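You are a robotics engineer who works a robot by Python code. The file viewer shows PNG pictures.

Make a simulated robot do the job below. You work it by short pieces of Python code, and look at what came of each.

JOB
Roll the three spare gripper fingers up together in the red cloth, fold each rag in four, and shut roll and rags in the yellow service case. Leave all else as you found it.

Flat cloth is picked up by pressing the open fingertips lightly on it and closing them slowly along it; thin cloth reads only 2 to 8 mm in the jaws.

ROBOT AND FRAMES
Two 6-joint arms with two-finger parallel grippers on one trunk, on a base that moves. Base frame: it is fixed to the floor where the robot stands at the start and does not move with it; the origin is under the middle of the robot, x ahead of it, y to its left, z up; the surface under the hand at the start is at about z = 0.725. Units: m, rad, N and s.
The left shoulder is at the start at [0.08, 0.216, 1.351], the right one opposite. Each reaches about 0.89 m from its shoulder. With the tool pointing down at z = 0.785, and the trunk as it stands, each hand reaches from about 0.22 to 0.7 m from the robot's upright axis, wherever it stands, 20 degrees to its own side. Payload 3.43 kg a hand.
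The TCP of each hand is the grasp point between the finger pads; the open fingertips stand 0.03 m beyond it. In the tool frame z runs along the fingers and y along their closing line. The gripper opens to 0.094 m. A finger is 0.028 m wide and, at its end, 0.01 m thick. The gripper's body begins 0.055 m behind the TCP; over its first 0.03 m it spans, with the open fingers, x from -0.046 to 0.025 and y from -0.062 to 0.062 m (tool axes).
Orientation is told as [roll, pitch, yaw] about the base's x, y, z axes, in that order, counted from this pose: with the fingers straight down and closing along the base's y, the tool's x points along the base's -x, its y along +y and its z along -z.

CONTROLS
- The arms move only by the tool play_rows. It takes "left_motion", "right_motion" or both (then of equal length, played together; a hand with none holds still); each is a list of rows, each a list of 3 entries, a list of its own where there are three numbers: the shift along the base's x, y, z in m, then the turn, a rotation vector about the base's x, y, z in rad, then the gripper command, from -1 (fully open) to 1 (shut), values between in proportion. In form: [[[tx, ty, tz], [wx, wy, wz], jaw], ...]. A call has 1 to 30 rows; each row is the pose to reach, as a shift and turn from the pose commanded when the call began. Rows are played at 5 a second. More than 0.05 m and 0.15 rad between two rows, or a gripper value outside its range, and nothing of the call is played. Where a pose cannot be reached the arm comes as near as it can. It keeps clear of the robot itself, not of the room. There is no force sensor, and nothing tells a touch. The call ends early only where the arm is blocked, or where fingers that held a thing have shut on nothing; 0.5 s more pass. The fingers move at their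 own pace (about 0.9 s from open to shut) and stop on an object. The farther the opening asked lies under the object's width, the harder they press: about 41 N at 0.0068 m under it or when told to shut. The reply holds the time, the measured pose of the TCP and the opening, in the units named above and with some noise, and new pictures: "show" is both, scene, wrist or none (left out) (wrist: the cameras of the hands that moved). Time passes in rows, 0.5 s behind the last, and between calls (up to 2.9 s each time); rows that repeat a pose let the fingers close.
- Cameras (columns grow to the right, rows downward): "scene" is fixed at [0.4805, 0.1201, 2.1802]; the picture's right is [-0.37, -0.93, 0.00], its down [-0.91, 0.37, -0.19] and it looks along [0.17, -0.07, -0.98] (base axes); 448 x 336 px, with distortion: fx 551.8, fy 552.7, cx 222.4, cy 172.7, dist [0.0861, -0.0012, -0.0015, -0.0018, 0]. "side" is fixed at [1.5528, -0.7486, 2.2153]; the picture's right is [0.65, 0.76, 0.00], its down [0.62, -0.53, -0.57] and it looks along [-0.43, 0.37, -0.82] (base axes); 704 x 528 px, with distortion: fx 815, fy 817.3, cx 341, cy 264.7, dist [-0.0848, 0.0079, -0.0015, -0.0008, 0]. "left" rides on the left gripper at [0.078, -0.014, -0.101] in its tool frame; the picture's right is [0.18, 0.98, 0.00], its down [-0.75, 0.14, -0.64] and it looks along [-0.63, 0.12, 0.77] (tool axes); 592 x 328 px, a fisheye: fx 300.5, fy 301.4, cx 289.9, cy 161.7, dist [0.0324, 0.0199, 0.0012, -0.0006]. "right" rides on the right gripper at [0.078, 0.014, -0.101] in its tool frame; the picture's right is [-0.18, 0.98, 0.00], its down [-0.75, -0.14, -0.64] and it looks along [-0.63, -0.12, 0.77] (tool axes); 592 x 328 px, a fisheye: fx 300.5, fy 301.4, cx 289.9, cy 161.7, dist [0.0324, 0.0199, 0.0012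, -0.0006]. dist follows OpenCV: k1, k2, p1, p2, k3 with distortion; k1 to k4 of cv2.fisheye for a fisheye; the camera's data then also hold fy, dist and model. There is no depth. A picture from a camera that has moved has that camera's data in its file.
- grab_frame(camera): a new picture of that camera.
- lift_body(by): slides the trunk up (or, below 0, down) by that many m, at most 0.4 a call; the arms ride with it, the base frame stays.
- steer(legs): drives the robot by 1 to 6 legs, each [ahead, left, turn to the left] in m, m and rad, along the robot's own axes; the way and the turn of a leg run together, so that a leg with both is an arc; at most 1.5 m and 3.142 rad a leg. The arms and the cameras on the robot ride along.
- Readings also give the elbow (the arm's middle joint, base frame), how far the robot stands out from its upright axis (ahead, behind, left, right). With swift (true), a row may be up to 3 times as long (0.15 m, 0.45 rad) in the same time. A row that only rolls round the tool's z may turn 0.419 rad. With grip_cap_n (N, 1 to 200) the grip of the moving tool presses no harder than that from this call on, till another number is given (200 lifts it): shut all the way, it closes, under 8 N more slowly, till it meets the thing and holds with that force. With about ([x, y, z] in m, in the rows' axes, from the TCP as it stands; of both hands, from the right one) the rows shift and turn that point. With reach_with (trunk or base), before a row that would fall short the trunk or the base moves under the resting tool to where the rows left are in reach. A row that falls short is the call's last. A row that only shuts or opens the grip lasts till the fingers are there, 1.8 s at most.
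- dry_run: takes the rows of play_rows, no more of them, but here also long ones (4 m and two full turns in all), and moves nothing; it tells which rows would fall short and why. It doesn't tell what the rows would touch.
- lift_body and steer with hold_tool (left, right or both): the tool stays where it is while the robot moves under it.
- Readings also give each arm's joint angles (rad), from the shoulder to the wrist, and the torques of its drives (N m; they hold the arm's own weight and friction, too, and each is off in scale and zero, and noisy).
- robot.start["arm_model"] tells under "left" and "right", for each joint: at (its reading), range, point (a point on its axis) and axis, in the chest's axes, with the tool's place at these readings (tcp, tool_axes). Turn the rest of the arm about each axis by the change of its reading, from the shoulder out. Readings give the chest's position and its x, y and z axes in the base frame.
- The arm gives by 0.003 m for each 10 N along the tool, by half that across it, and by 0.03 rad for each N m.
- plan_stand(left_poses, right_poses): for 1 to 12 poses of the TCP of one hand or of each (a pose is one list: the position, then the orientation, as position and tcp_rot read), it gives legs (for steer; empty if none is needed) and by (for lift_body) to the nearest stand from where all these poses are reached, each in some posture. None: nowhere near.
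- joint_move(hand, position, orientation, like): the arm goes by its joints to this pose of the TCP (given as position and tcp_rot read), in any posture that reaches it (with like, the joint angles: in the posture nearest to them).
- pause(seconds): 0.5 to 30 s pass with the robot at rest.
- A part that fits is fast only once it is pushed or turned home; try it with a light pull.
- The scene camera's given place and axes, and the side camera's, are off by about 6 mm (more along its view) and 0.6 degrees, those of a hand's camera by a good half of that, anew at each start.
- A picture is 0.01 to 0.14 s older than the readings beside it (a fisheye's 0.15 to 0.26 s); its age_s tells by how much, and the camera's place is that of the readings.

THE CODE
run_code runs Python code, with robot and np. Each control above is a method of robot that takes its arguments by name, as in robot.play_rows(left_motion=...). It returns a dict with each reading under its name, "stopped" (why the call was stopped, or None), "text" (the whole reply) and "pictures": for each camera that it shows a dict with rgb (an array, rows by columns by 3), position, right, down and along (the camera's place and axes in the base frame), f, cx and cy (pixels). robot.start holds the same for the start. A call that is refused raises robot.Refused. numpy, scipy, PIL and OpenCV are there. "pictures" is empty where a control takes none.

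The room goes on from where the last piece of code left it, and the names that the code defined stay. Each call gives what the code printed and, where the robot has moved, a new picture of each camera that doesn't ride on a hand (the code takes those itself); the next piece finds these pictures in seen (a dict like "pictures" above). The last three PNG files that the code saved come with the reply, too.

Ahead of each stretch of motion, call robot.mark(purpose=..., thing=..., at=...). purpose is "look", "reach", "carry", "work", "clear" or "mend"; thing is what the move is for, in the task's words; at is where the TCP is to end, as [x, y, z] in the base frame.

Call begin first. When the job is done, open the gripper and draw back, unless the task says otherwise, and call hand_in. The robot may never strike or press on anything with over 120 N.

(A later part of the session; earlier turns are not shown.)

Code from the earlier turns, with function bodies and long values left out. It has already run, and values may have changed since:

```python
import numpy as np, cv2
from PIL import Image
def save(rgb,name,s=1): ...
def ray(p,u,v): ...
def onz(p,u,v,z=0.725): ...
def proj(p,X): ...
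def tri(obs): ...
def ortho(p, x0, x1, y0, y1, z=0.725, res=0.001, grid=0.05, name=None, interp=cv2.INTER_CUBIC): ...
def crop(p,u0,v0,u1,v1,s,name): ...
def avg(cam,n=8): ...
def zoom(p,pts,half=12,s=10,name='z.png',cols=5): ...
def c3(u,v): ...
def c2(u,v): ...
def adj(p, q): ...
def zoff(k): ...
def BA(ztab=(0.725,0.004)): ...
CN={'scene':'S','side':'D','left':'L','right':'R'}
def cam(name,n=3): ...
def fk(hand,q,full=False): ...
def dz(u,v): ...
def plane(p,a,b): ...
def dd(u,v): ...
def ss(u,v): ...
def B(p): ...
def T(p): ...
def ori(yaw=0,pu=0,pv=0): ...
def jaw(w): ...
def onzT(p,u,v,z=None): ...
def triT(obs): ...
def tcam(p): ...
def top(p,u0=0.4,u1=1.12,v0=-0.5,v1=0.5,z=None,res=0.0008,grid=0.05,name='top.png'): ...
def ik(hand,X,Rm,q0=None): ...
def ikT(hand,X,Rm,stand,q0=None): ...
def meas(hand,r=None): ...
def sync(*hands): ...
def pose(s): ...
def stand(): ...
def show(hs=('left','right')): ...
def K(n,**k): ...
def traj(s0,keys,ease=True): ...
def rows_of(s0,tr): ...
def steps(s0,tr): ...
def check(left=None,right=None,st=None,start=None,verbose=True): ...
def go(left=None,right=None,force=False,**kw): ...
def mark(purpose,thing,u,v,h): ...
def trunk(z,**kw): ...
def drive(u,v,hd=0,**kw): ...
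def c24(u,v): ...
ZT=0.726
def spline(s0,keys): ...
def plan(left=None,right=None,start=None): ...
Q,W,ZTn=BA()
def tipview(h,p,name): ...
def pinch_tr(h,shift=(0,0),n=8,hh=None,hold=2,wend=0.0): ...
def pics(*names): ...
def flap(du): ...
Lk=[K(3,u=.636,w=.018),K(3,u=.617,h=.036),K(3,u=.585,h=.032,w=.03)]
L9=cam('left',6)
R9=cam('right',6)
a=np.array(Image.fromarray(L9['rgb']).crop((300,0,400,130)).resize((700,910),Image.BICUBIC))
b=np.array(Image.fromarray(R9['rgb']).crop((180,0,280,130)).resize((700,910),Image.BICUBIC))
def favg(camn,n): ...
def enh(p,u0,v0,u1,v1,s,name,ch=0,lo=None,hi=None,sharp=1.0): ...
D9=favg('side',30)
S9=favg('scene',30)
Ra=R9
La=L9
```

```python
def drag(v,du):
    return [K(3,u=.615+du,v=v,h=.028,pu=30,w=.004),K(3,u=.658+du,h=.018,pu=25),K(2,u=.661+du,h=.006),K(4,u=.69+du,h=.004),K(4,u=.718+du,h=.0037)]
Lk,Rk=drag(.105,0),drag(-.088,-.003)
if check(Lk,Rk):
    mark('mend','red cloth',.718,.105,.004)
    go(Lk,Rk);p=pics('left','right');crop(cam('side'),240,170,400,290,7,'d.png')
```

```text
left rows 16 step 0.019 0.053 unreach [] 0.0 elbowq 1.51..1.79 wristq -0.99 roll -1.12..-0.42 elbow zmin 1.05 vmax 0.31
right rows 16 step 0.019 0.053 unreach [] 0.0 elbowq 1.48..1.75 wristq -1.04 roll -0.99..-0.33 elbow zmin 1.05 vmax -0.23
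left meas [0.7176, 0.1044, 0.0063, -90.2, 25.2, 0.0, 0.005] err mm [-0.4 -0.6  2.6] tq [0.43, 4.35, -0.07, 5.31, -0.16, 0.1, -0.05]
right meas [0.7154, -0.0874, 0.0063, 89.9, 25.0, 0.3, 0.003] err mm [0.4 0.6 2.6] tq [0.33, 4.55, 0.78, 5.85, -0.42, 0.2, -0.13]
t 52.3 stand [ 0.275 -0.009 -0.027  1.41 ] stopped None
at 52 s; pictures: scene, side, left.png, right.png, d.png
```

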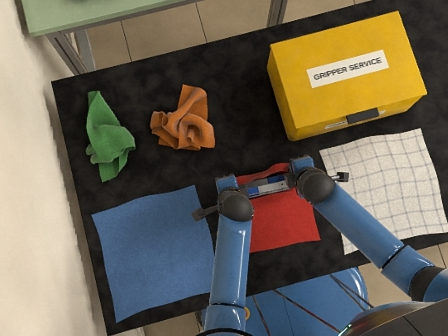

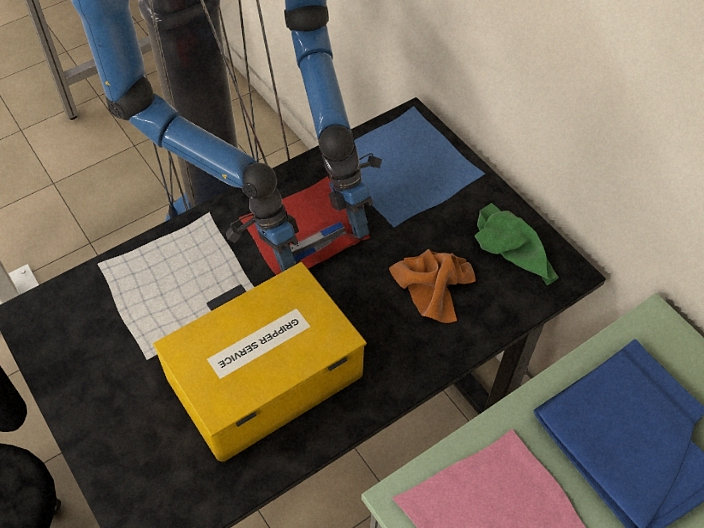

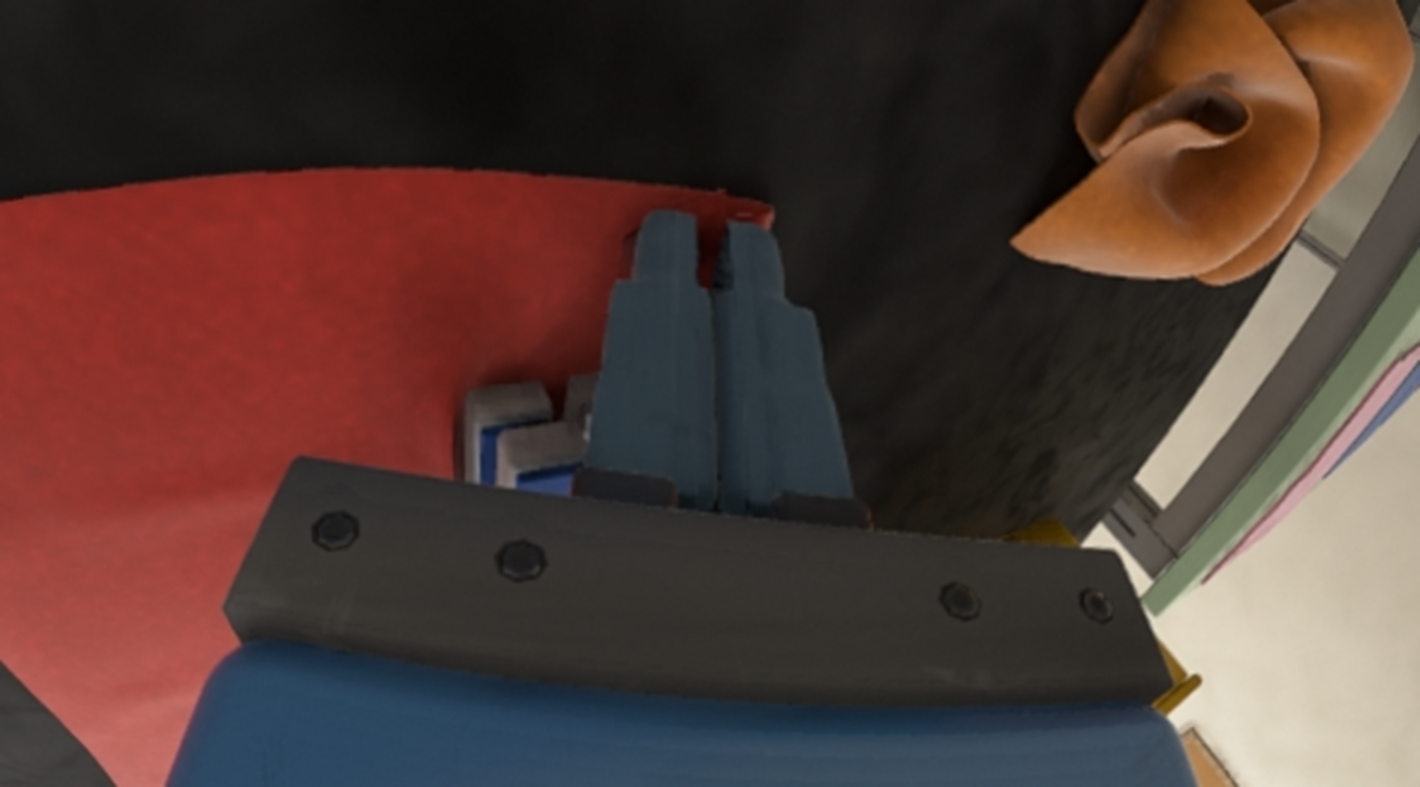

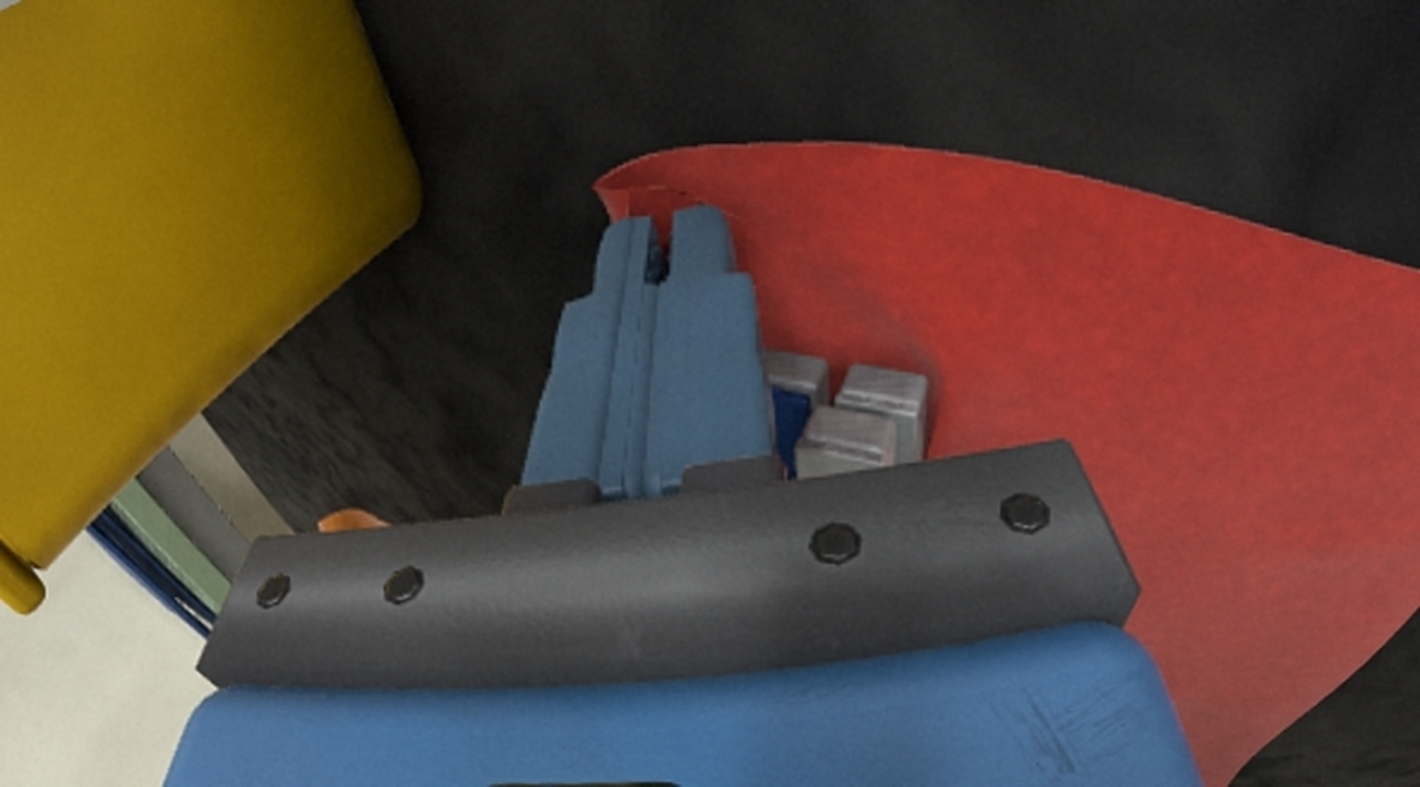

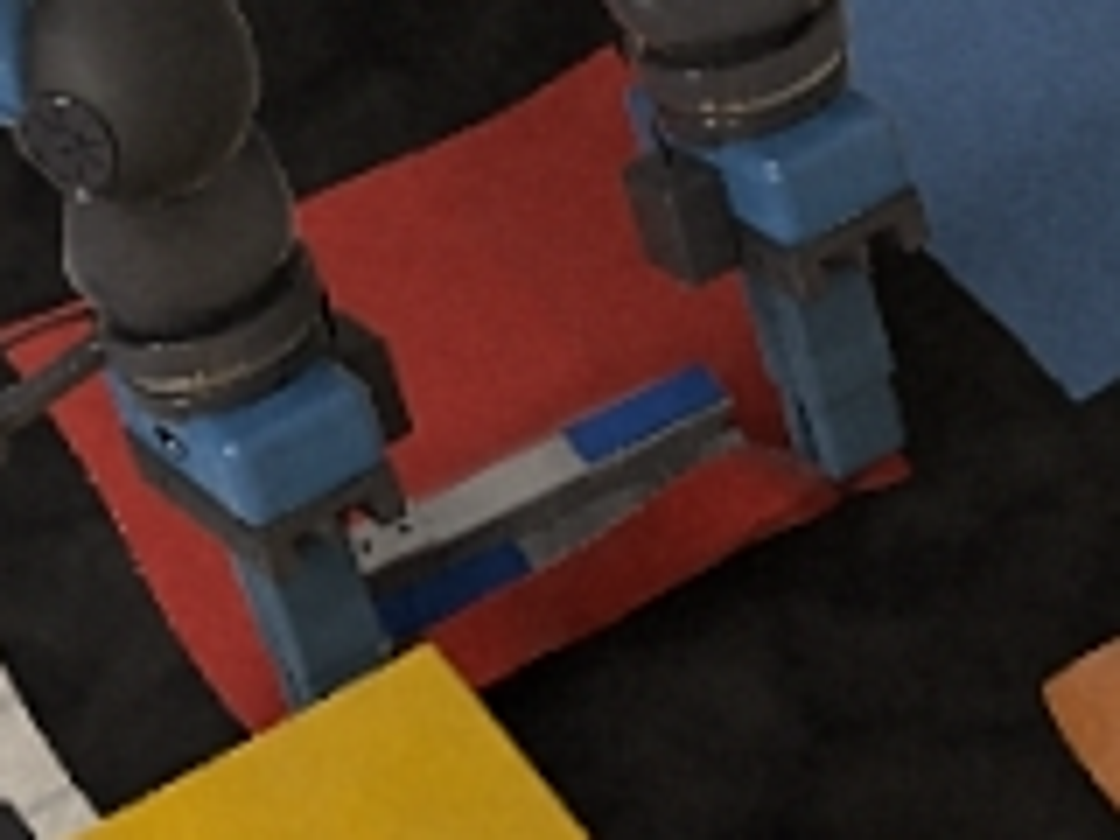

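```python
def side2(name='a.png',s=7):
    a=cam('left',4);b=cam('right',4)
    A=np.array(Image.fromarray(a['rgb']).crop((240,30,350,150)).resize((110*s,120*s),Image.BICUBIC));B_=np.array(Image.fromarray(b['rgb']).crop((215,30,325,150)).resize((110*s,120*s),Image.BICUBIC))
    Image.fromarray(np.clip(np.hstack([A*1.6,B_*1.2]),0,255).astype(np.uint8)).save(name);return a,b
side2('a0.png')
go([K(2,h=.0085),K(4,du=.012,h=.008)],[K(2,h=.0085),K(4,du=.012,h=.008)])
side2('a1.png');
```

```text
left meas [0.7292, 0.1048, 0.0088, -90.2, 25.1, 0.0, 0.005] err mm [-0.8 -0.2  0.8] tq [-0.13, 5.53, -0.16, 7.21, -0.2, 0.39, -0.03]
right meas [0.7276, -0.0883, 0.0093, 89.9, 25.0, 0.3, 0.003] err mm [ 0.6 -0.3  1.3] tq [-0.09, 5.29, 0.82, 6.84, -0.44, 0.43, -0.07]
t 54.1 stand [ 0.276 -0.009 -0.027  1.41 ] stopped None
at 54 s; pictures: scene, side, a0.png, a1.png
```

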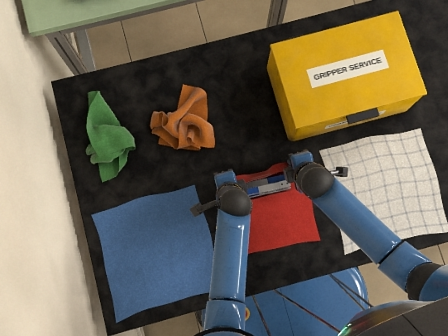

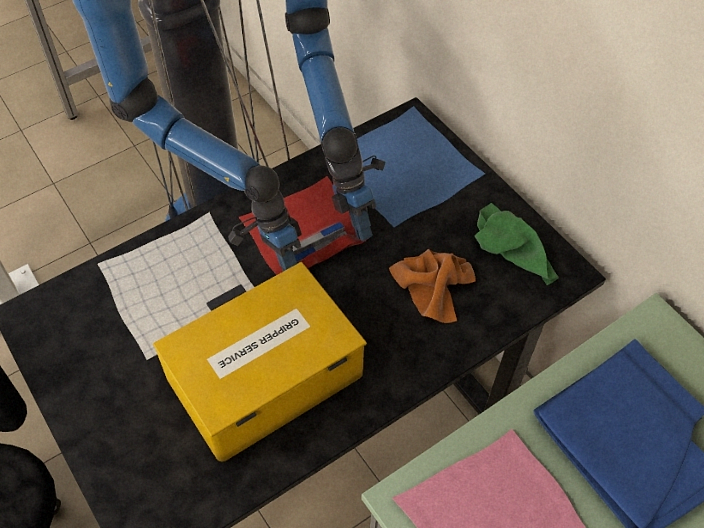

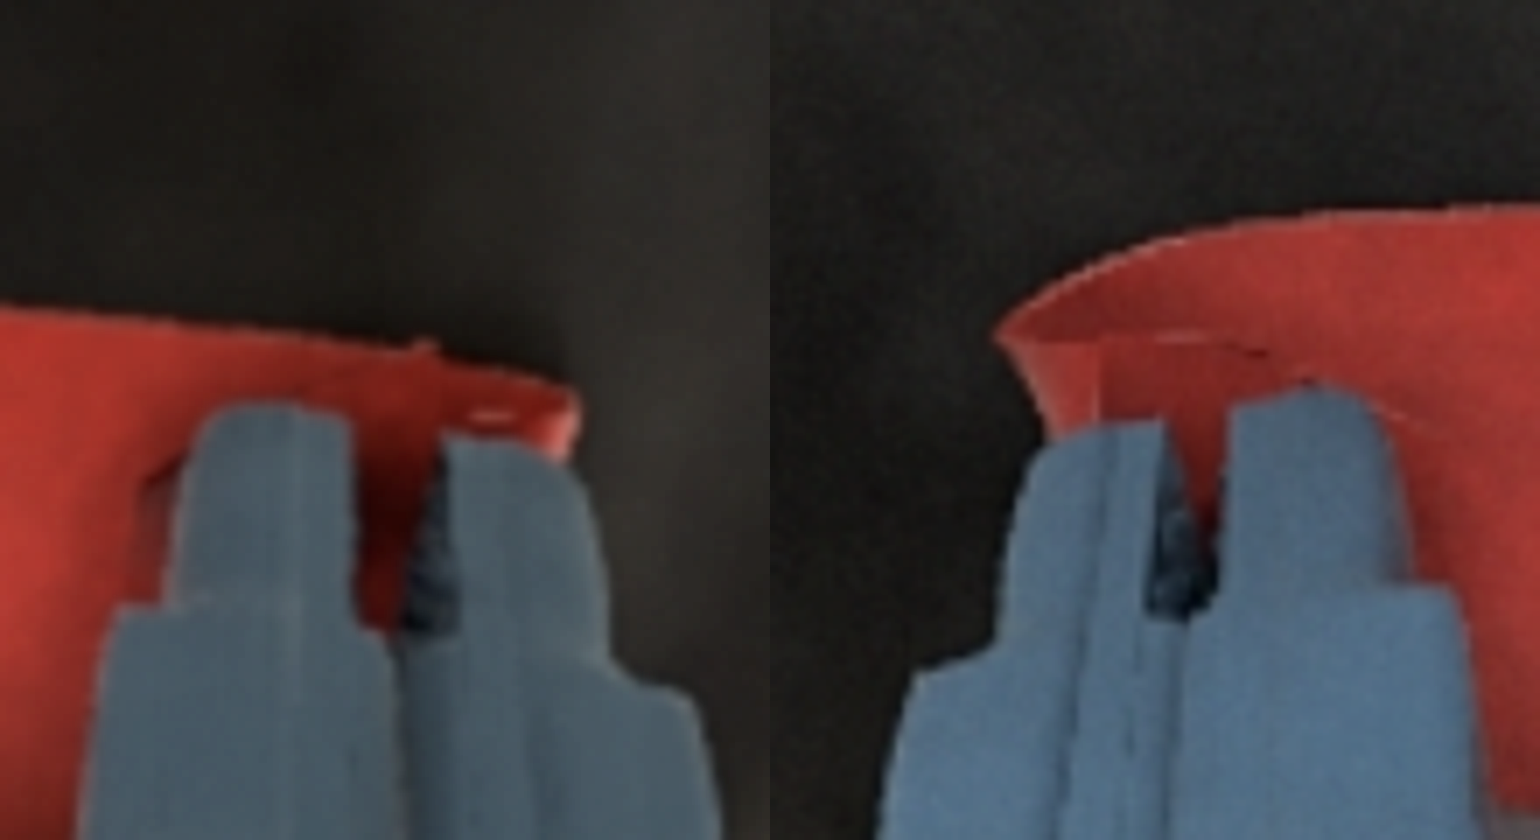

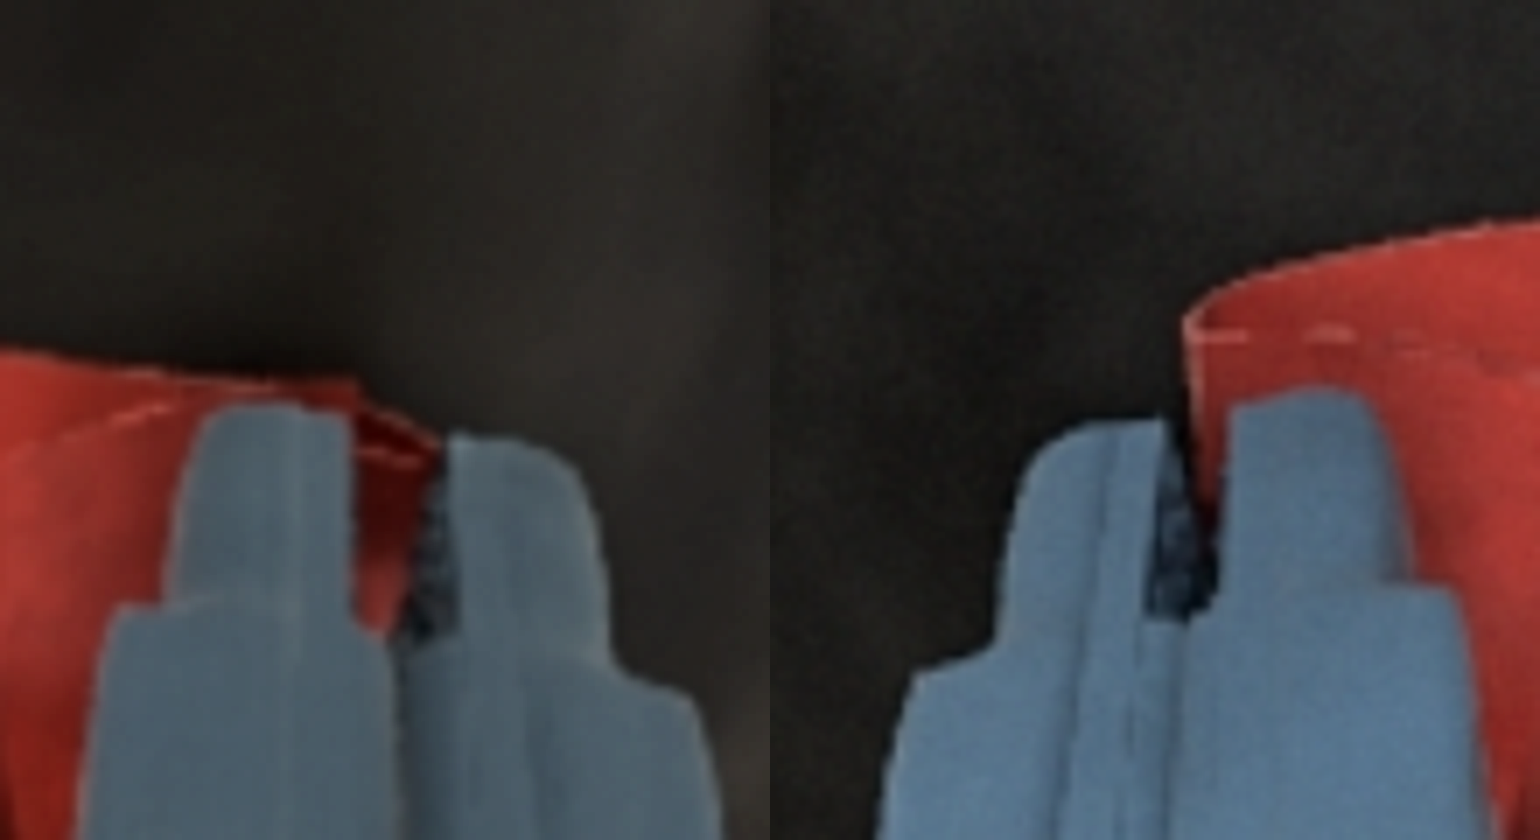

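```python
go([K(2,h=.0063),K(5,du=.013,h=.006)],[K(2,h=.0059),K(5,du=.013,h=.0056)])
side2('a1.png');crop(cam('side'),240,170,400,290,7,'d.png')
```

```text
left meas [0.7423, 0.1049, 0.0071, -90.2, 25.1, 0.0, 0.005] err mm [-0.7 -0.1  1.1] tq [-0.14, 6.85, 0.26, 6.7, -0.33, 0.41, 0.04]
right meas [0.7409, -0.0883, 0.0071, 89.9, 25.0, 0.3, 0.003] err mm [ 0.9 -0.3  1.5] tq [-0.01, 6.03, 0.82, 6.82, -0.46, 0.44, -0.06]
t 56.0 stand [ 0.275 -0.009 -0.027  1.41 ] stopped None
at 56 s; pictures: scene, side, a1.png, d.png
```

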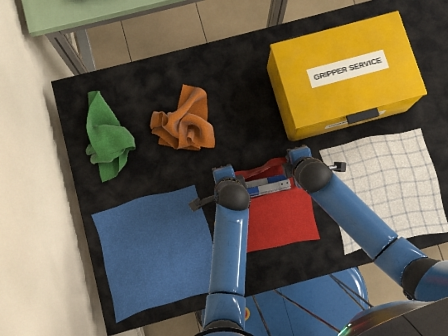

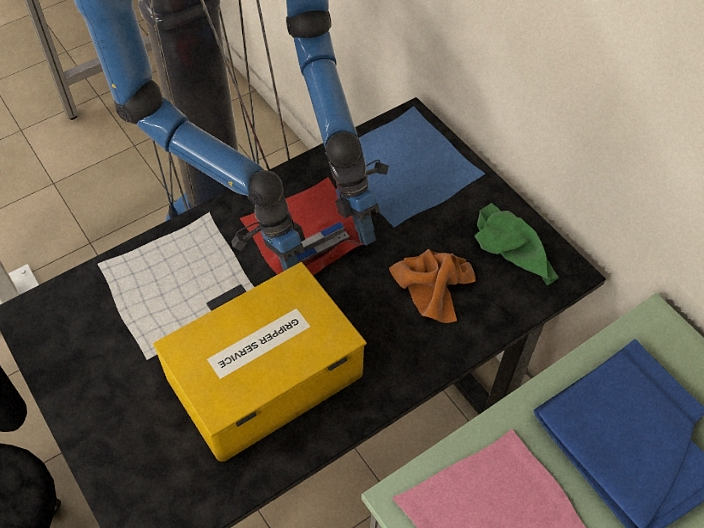

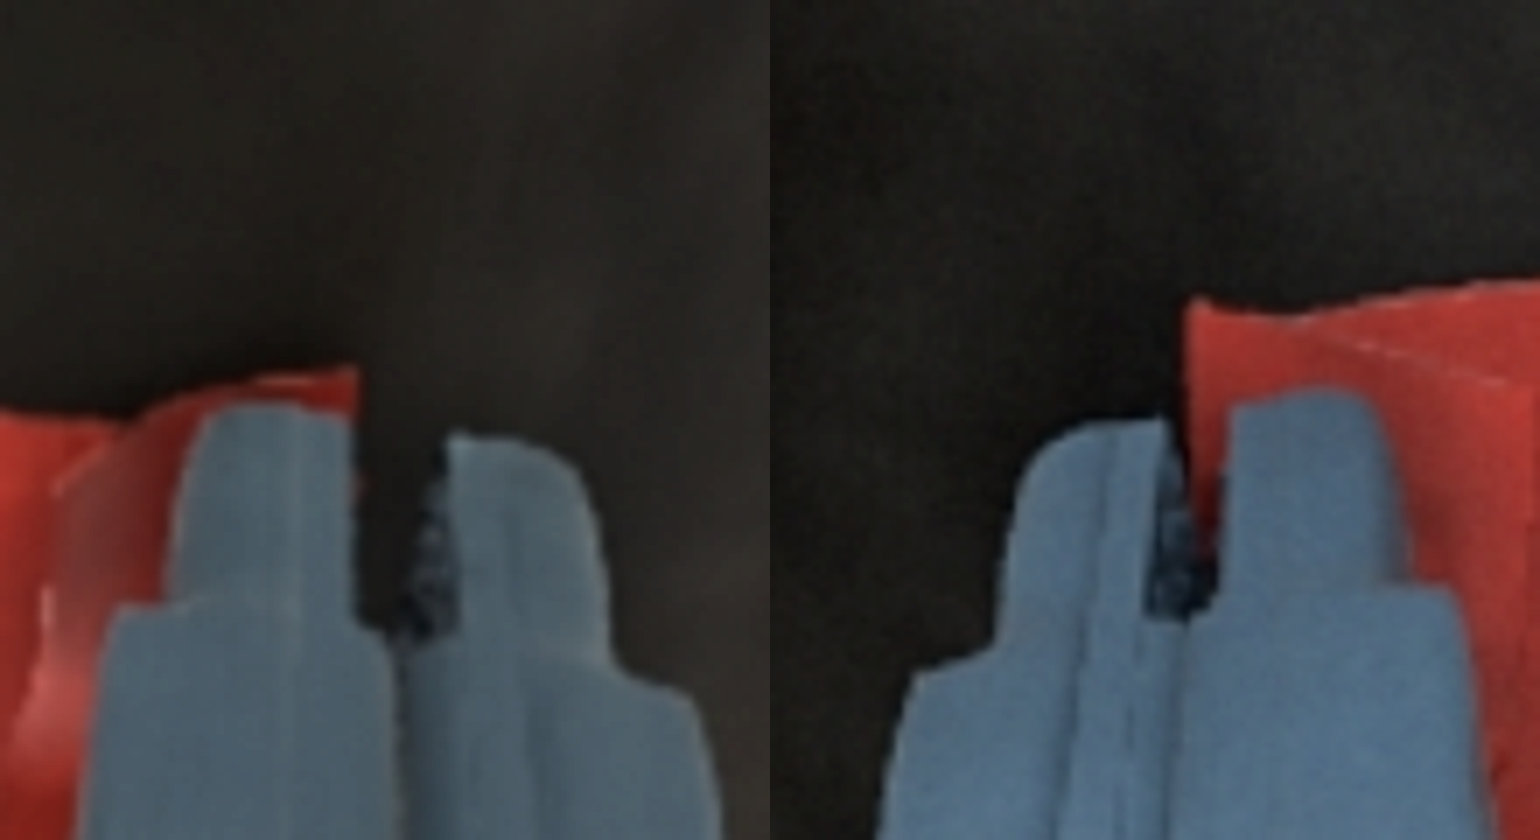

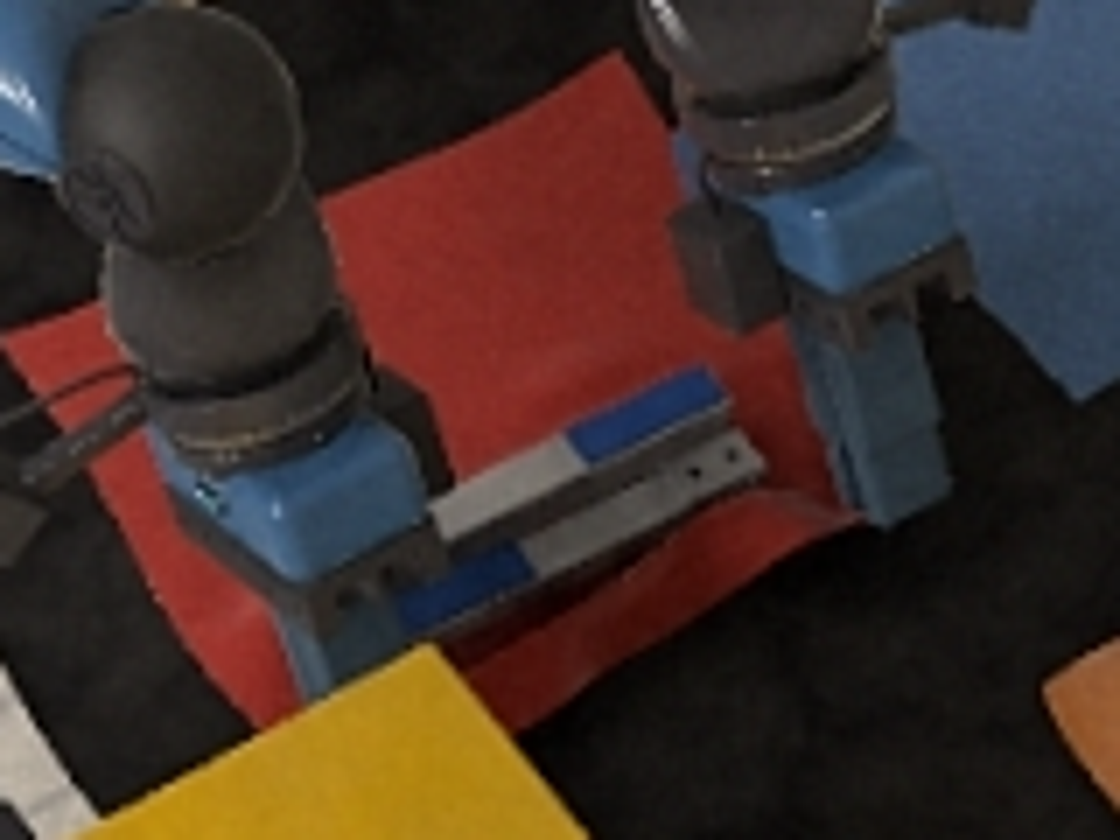

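```python
go([K(6,du=.02,h=.0053)],[K(6,du=.02,h=.005,pu=26)])
side2('a1.png')
Lk=[K(2,h=.03),K(4,u=.66,v=.095,h=.045,pu=12),K(3,u=.61,v=.08,h=.015,pu=0),K(2,u=.605,h=-.0015)]
Rk=[K(2,h=.03),K(4,u=.66,v=-.085,h=.045,pu=12),K(3,u=.61,v=-.068,h=.015,pu=0),K(2,u=.605,h=-.0012)]
if check(Lk,Rk):
    mark('mend','red cloth',.54,.08,0)
    go(Lk,Rk)
    S_=cam('scene');D_=cam('side');top(S_,.45,.85,-.15,.17,res=.0004,grid=.02,name='s.png');top(D_,.45,.85,-.15,.17,res=.0004,grid=.02,name='d.png')
```

```text
left meas [0.7616, 0.1044, 0.0066, -90.2, 25.2, 0.0, 0.005] err mm [-1.4 -0.6  1.3] tq [0.3, 6.38, 0.26, 6.25, -0.23, 0.34, 0.0]
right meas [0.7603, -0.0877, 0.006, 90.0, 25.9, 0.0, 0.003] err mm [0.3 0.3 1. ] tq [0.41, 7.52, 0.73, 6.65, -0.39, 0.52, -0.13]
t 57.6 stand [ 0.275 -0.009 -0.027  1.41 ] stopped None
left rows 11 step 0.032 0.087 unreach [] 0.0 elbowq 1.45..1.74 wristq -1.46 roll -1.20..-1.10 elbow zmin 1.05 vmax 0.22
right rows 11 step 0.031 0.086 unreach [] 0.0 elbowq 1.43..1.71 wristq -1.47 roll -1.08..-1.01 elbow zmin 1.05 vmax -0.21
left meas [0.6045, 0.0796, 0.0, -90.2, -0.1, 0.1, 0.0] err mm [-0.5 -0.4  1.5] tq [0.49, 3.99, -0.09, 5.38, -0.11, -0.18, -0.07]
right meas [0.6054, -0.0679, 0.0004, 89.9, 0.1, 0.3, 0.003] err mm [0.4 0.1 1.6] tq [0.14, 3.69, 0.75, 5.87, -0.18, -0.07, -0.12]
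t 60.6 stand [ 0.275 -0.009 -0.027  1.41 ] stopped None
at 61 s; pictures: scene, side, a1.png, s.png, d.png
```

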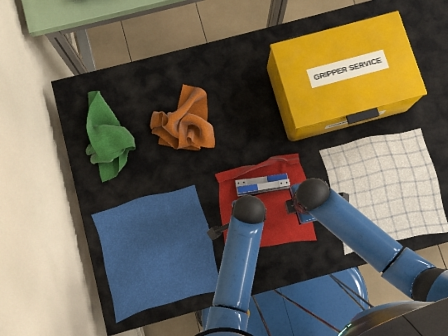

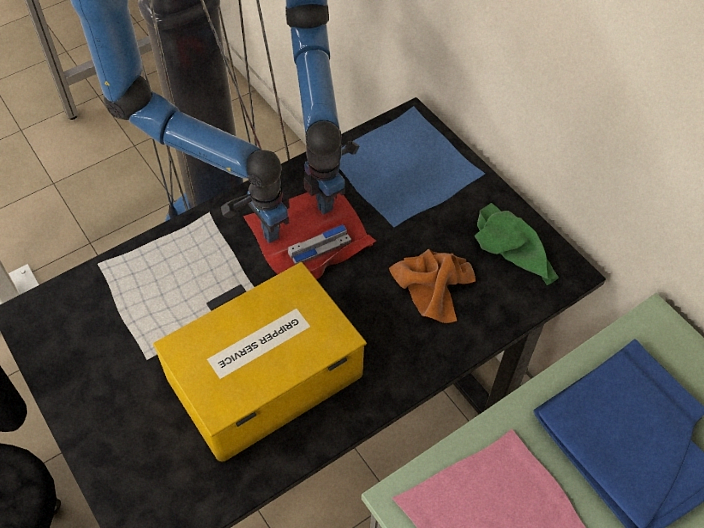

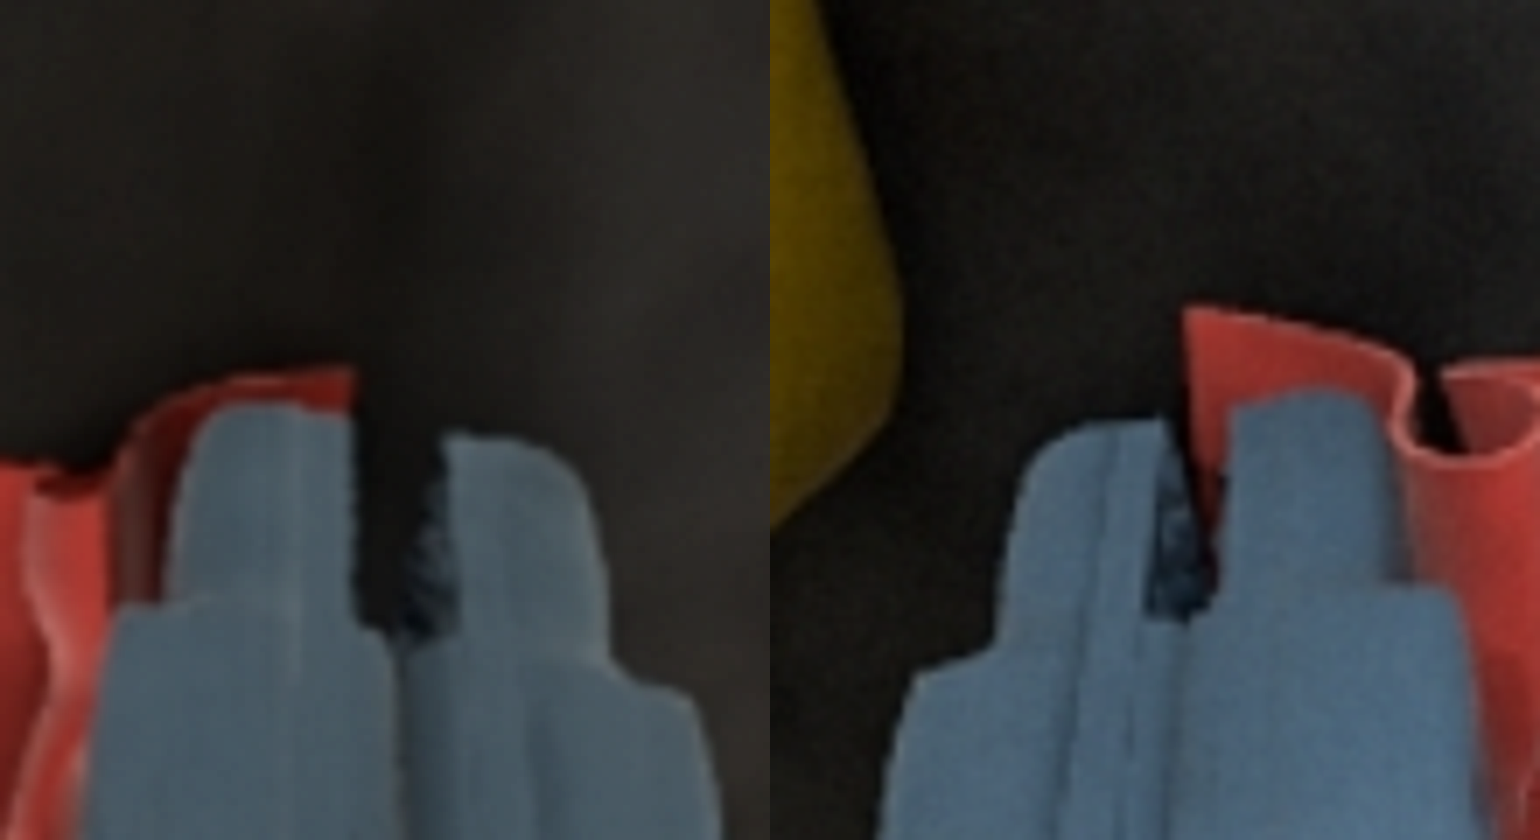

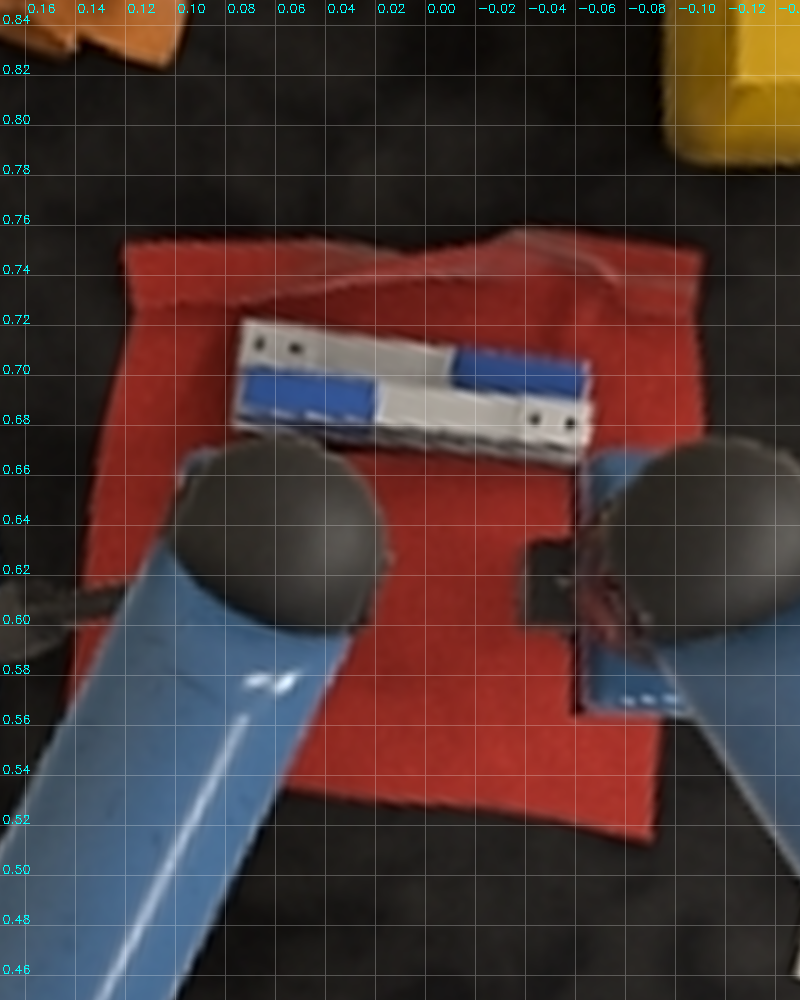

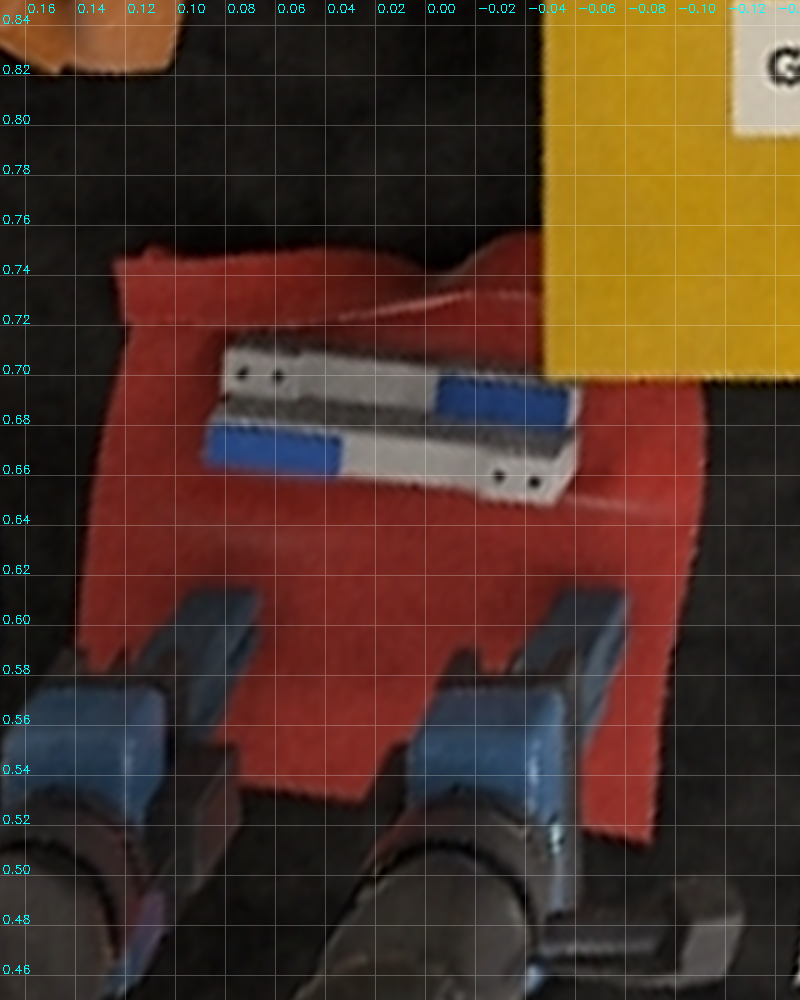

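```python
Lk=[K(8,du=-.076,dv=-.009,dyaw=6,h=-.002),K(2,h=.02)]
Rk=[K(8,du=-.058,dv=-.009,dyaw=6,h=-.0017),K(2,h=.02)]
Lk+=[K(3,u=.60,v=.085,h=.05,yaw=-88,w=.02),K(3,u=.685,v=.10,h=.04,yaw=-90)]
Rk+=[K(3,u=.60,v=-.08,h=.05,yaw=92,w=.02),K(3,u=.685,v=-.085,h=.04,yaw=90)]
if check(Lk,Rk):
    go(Lk,Rk)
    p=pics('left','right');D_=cam('side');top(D_,.45,.85,-.15,.17,res=.0004,grid=.02,name='d.png')
```

```text
left rows 16 step 0.033 0.030 unreach [] 0.0 elbowq 1.56..1.83 wristq -1.57 roll -1.26..-0.81 elbow zmin 1.05 vmax 0.26
right rows 16 step 0.034 0.030 unreach [] 0.0 elbowq 1.52..1.79 wristq -1.57 roll -1.17..-1.01 elbow zmin 1.05 vmax -0.21
left meas [0.6839, 0.1002, 0.0407, -90.1, -0.2, -0.2, 0.0205] err mm [-1.1  0.2  0.7] tq [-0.6, 7.4, 0.03, 7.32, -0.13, 0.07, 0.05]
right meas [0.6856, -0.0853, 0.0413, 90.3, 0.2, 0.3, 0.02] err mm [ 0.6 -0.3  1.3] tq [-0.3, 7.4, 0.79, 6.89, -0.28, -0.06, -0.04]
t 64.7 stand [ 0.275 -0.009 -0.027  1.41 ] stopped None
at 65 s; pictures: scene, side, left.png, right.png, d.png
```

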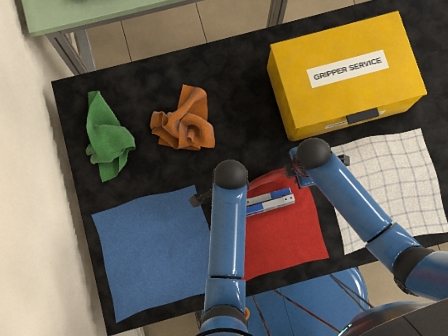

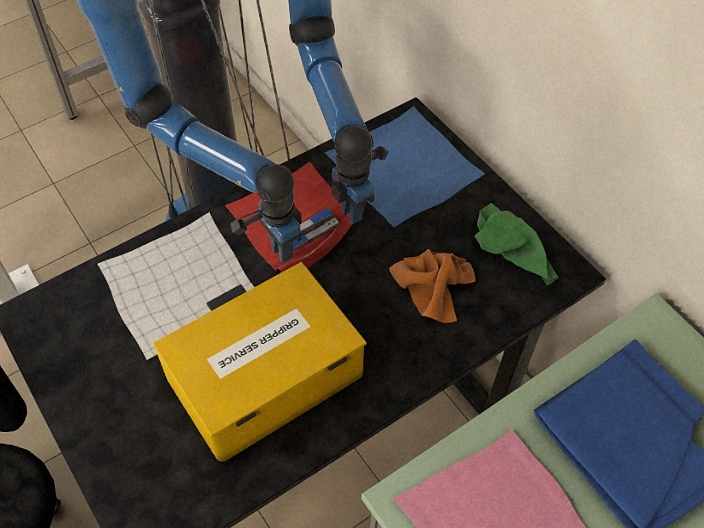

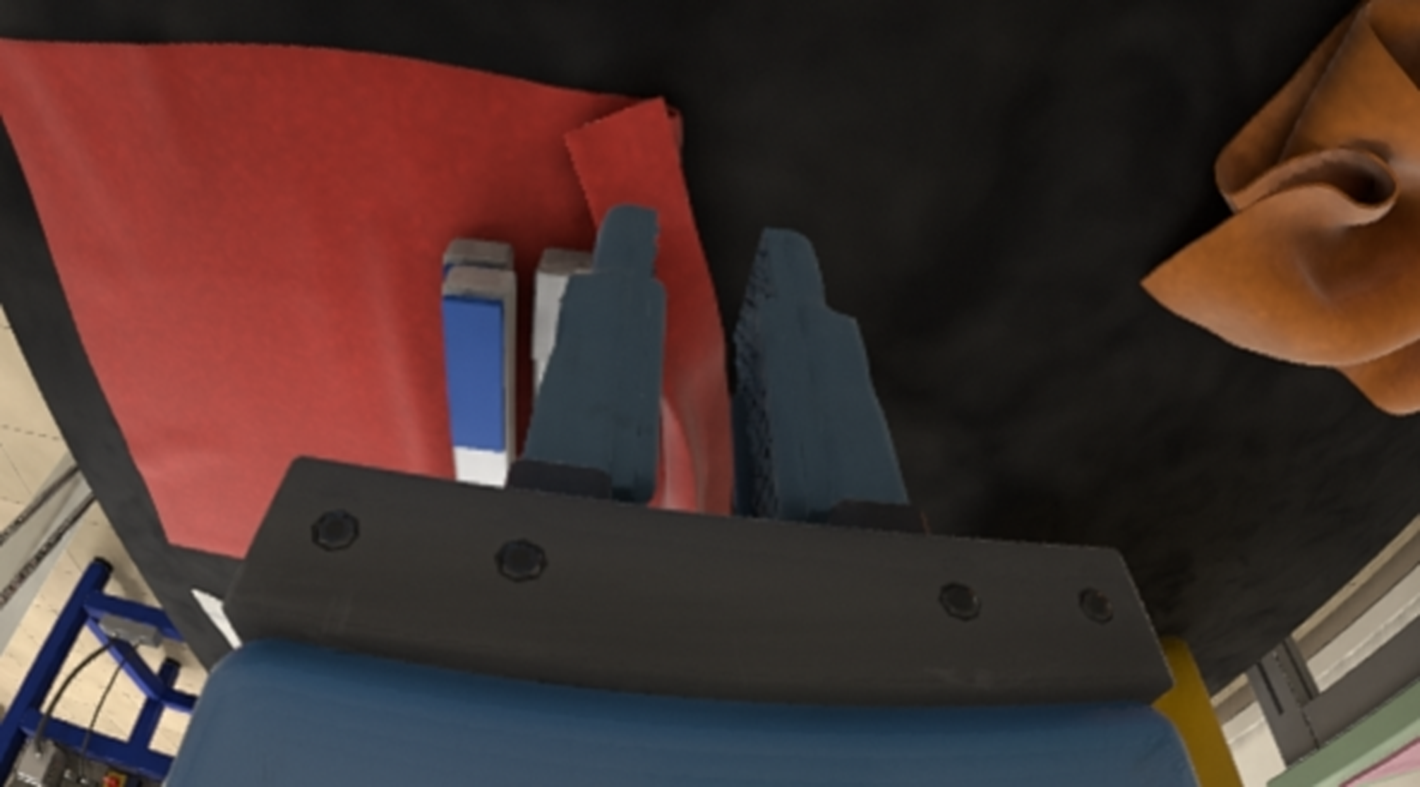

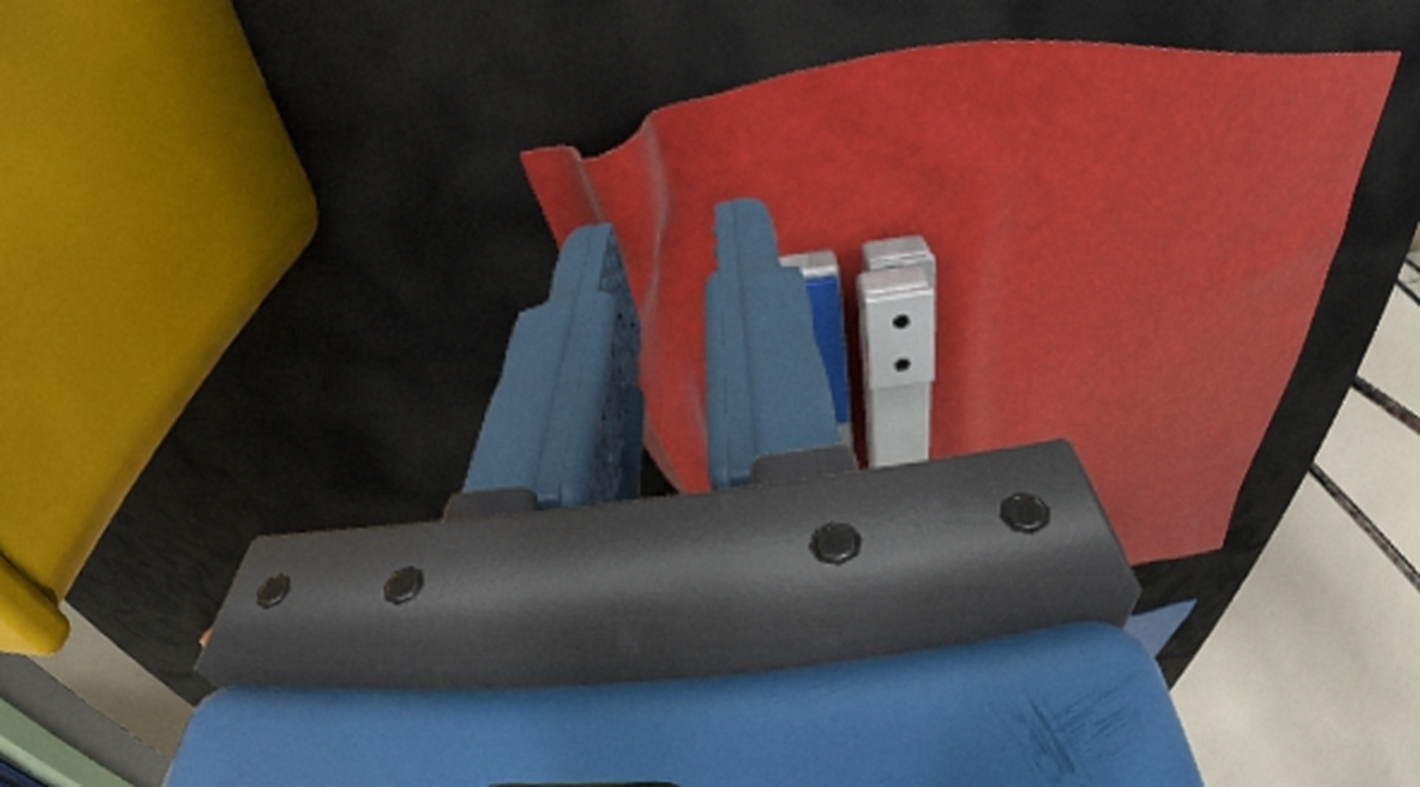

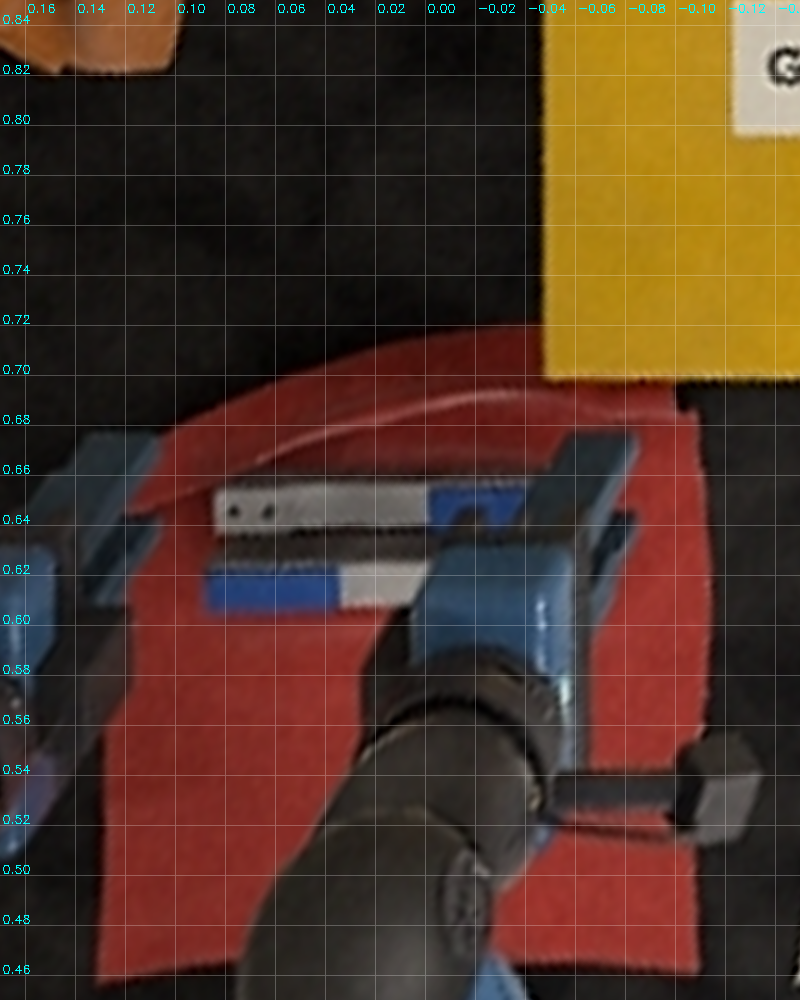

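```python
La,Ra=p['left'],p['right'];S_=cam('scene',8)
a=top(La,.6,.76,-.02,.15,z=ZT+.005,res=.00022,grid=.01,name=None);b=top(Ra,.6,.76,-.13,.03,z=ZT+.003,res=.00022,grid=.01,name=None);Image.fromarray(np.hstack([a,b])).save('top.png')
top(S_,.58,.76,-.14,.16,z=ZT+.01,res=.00025,grid=.02,name='s.png');
```

```text
at 65 s; pictures: top.png, s.png
```

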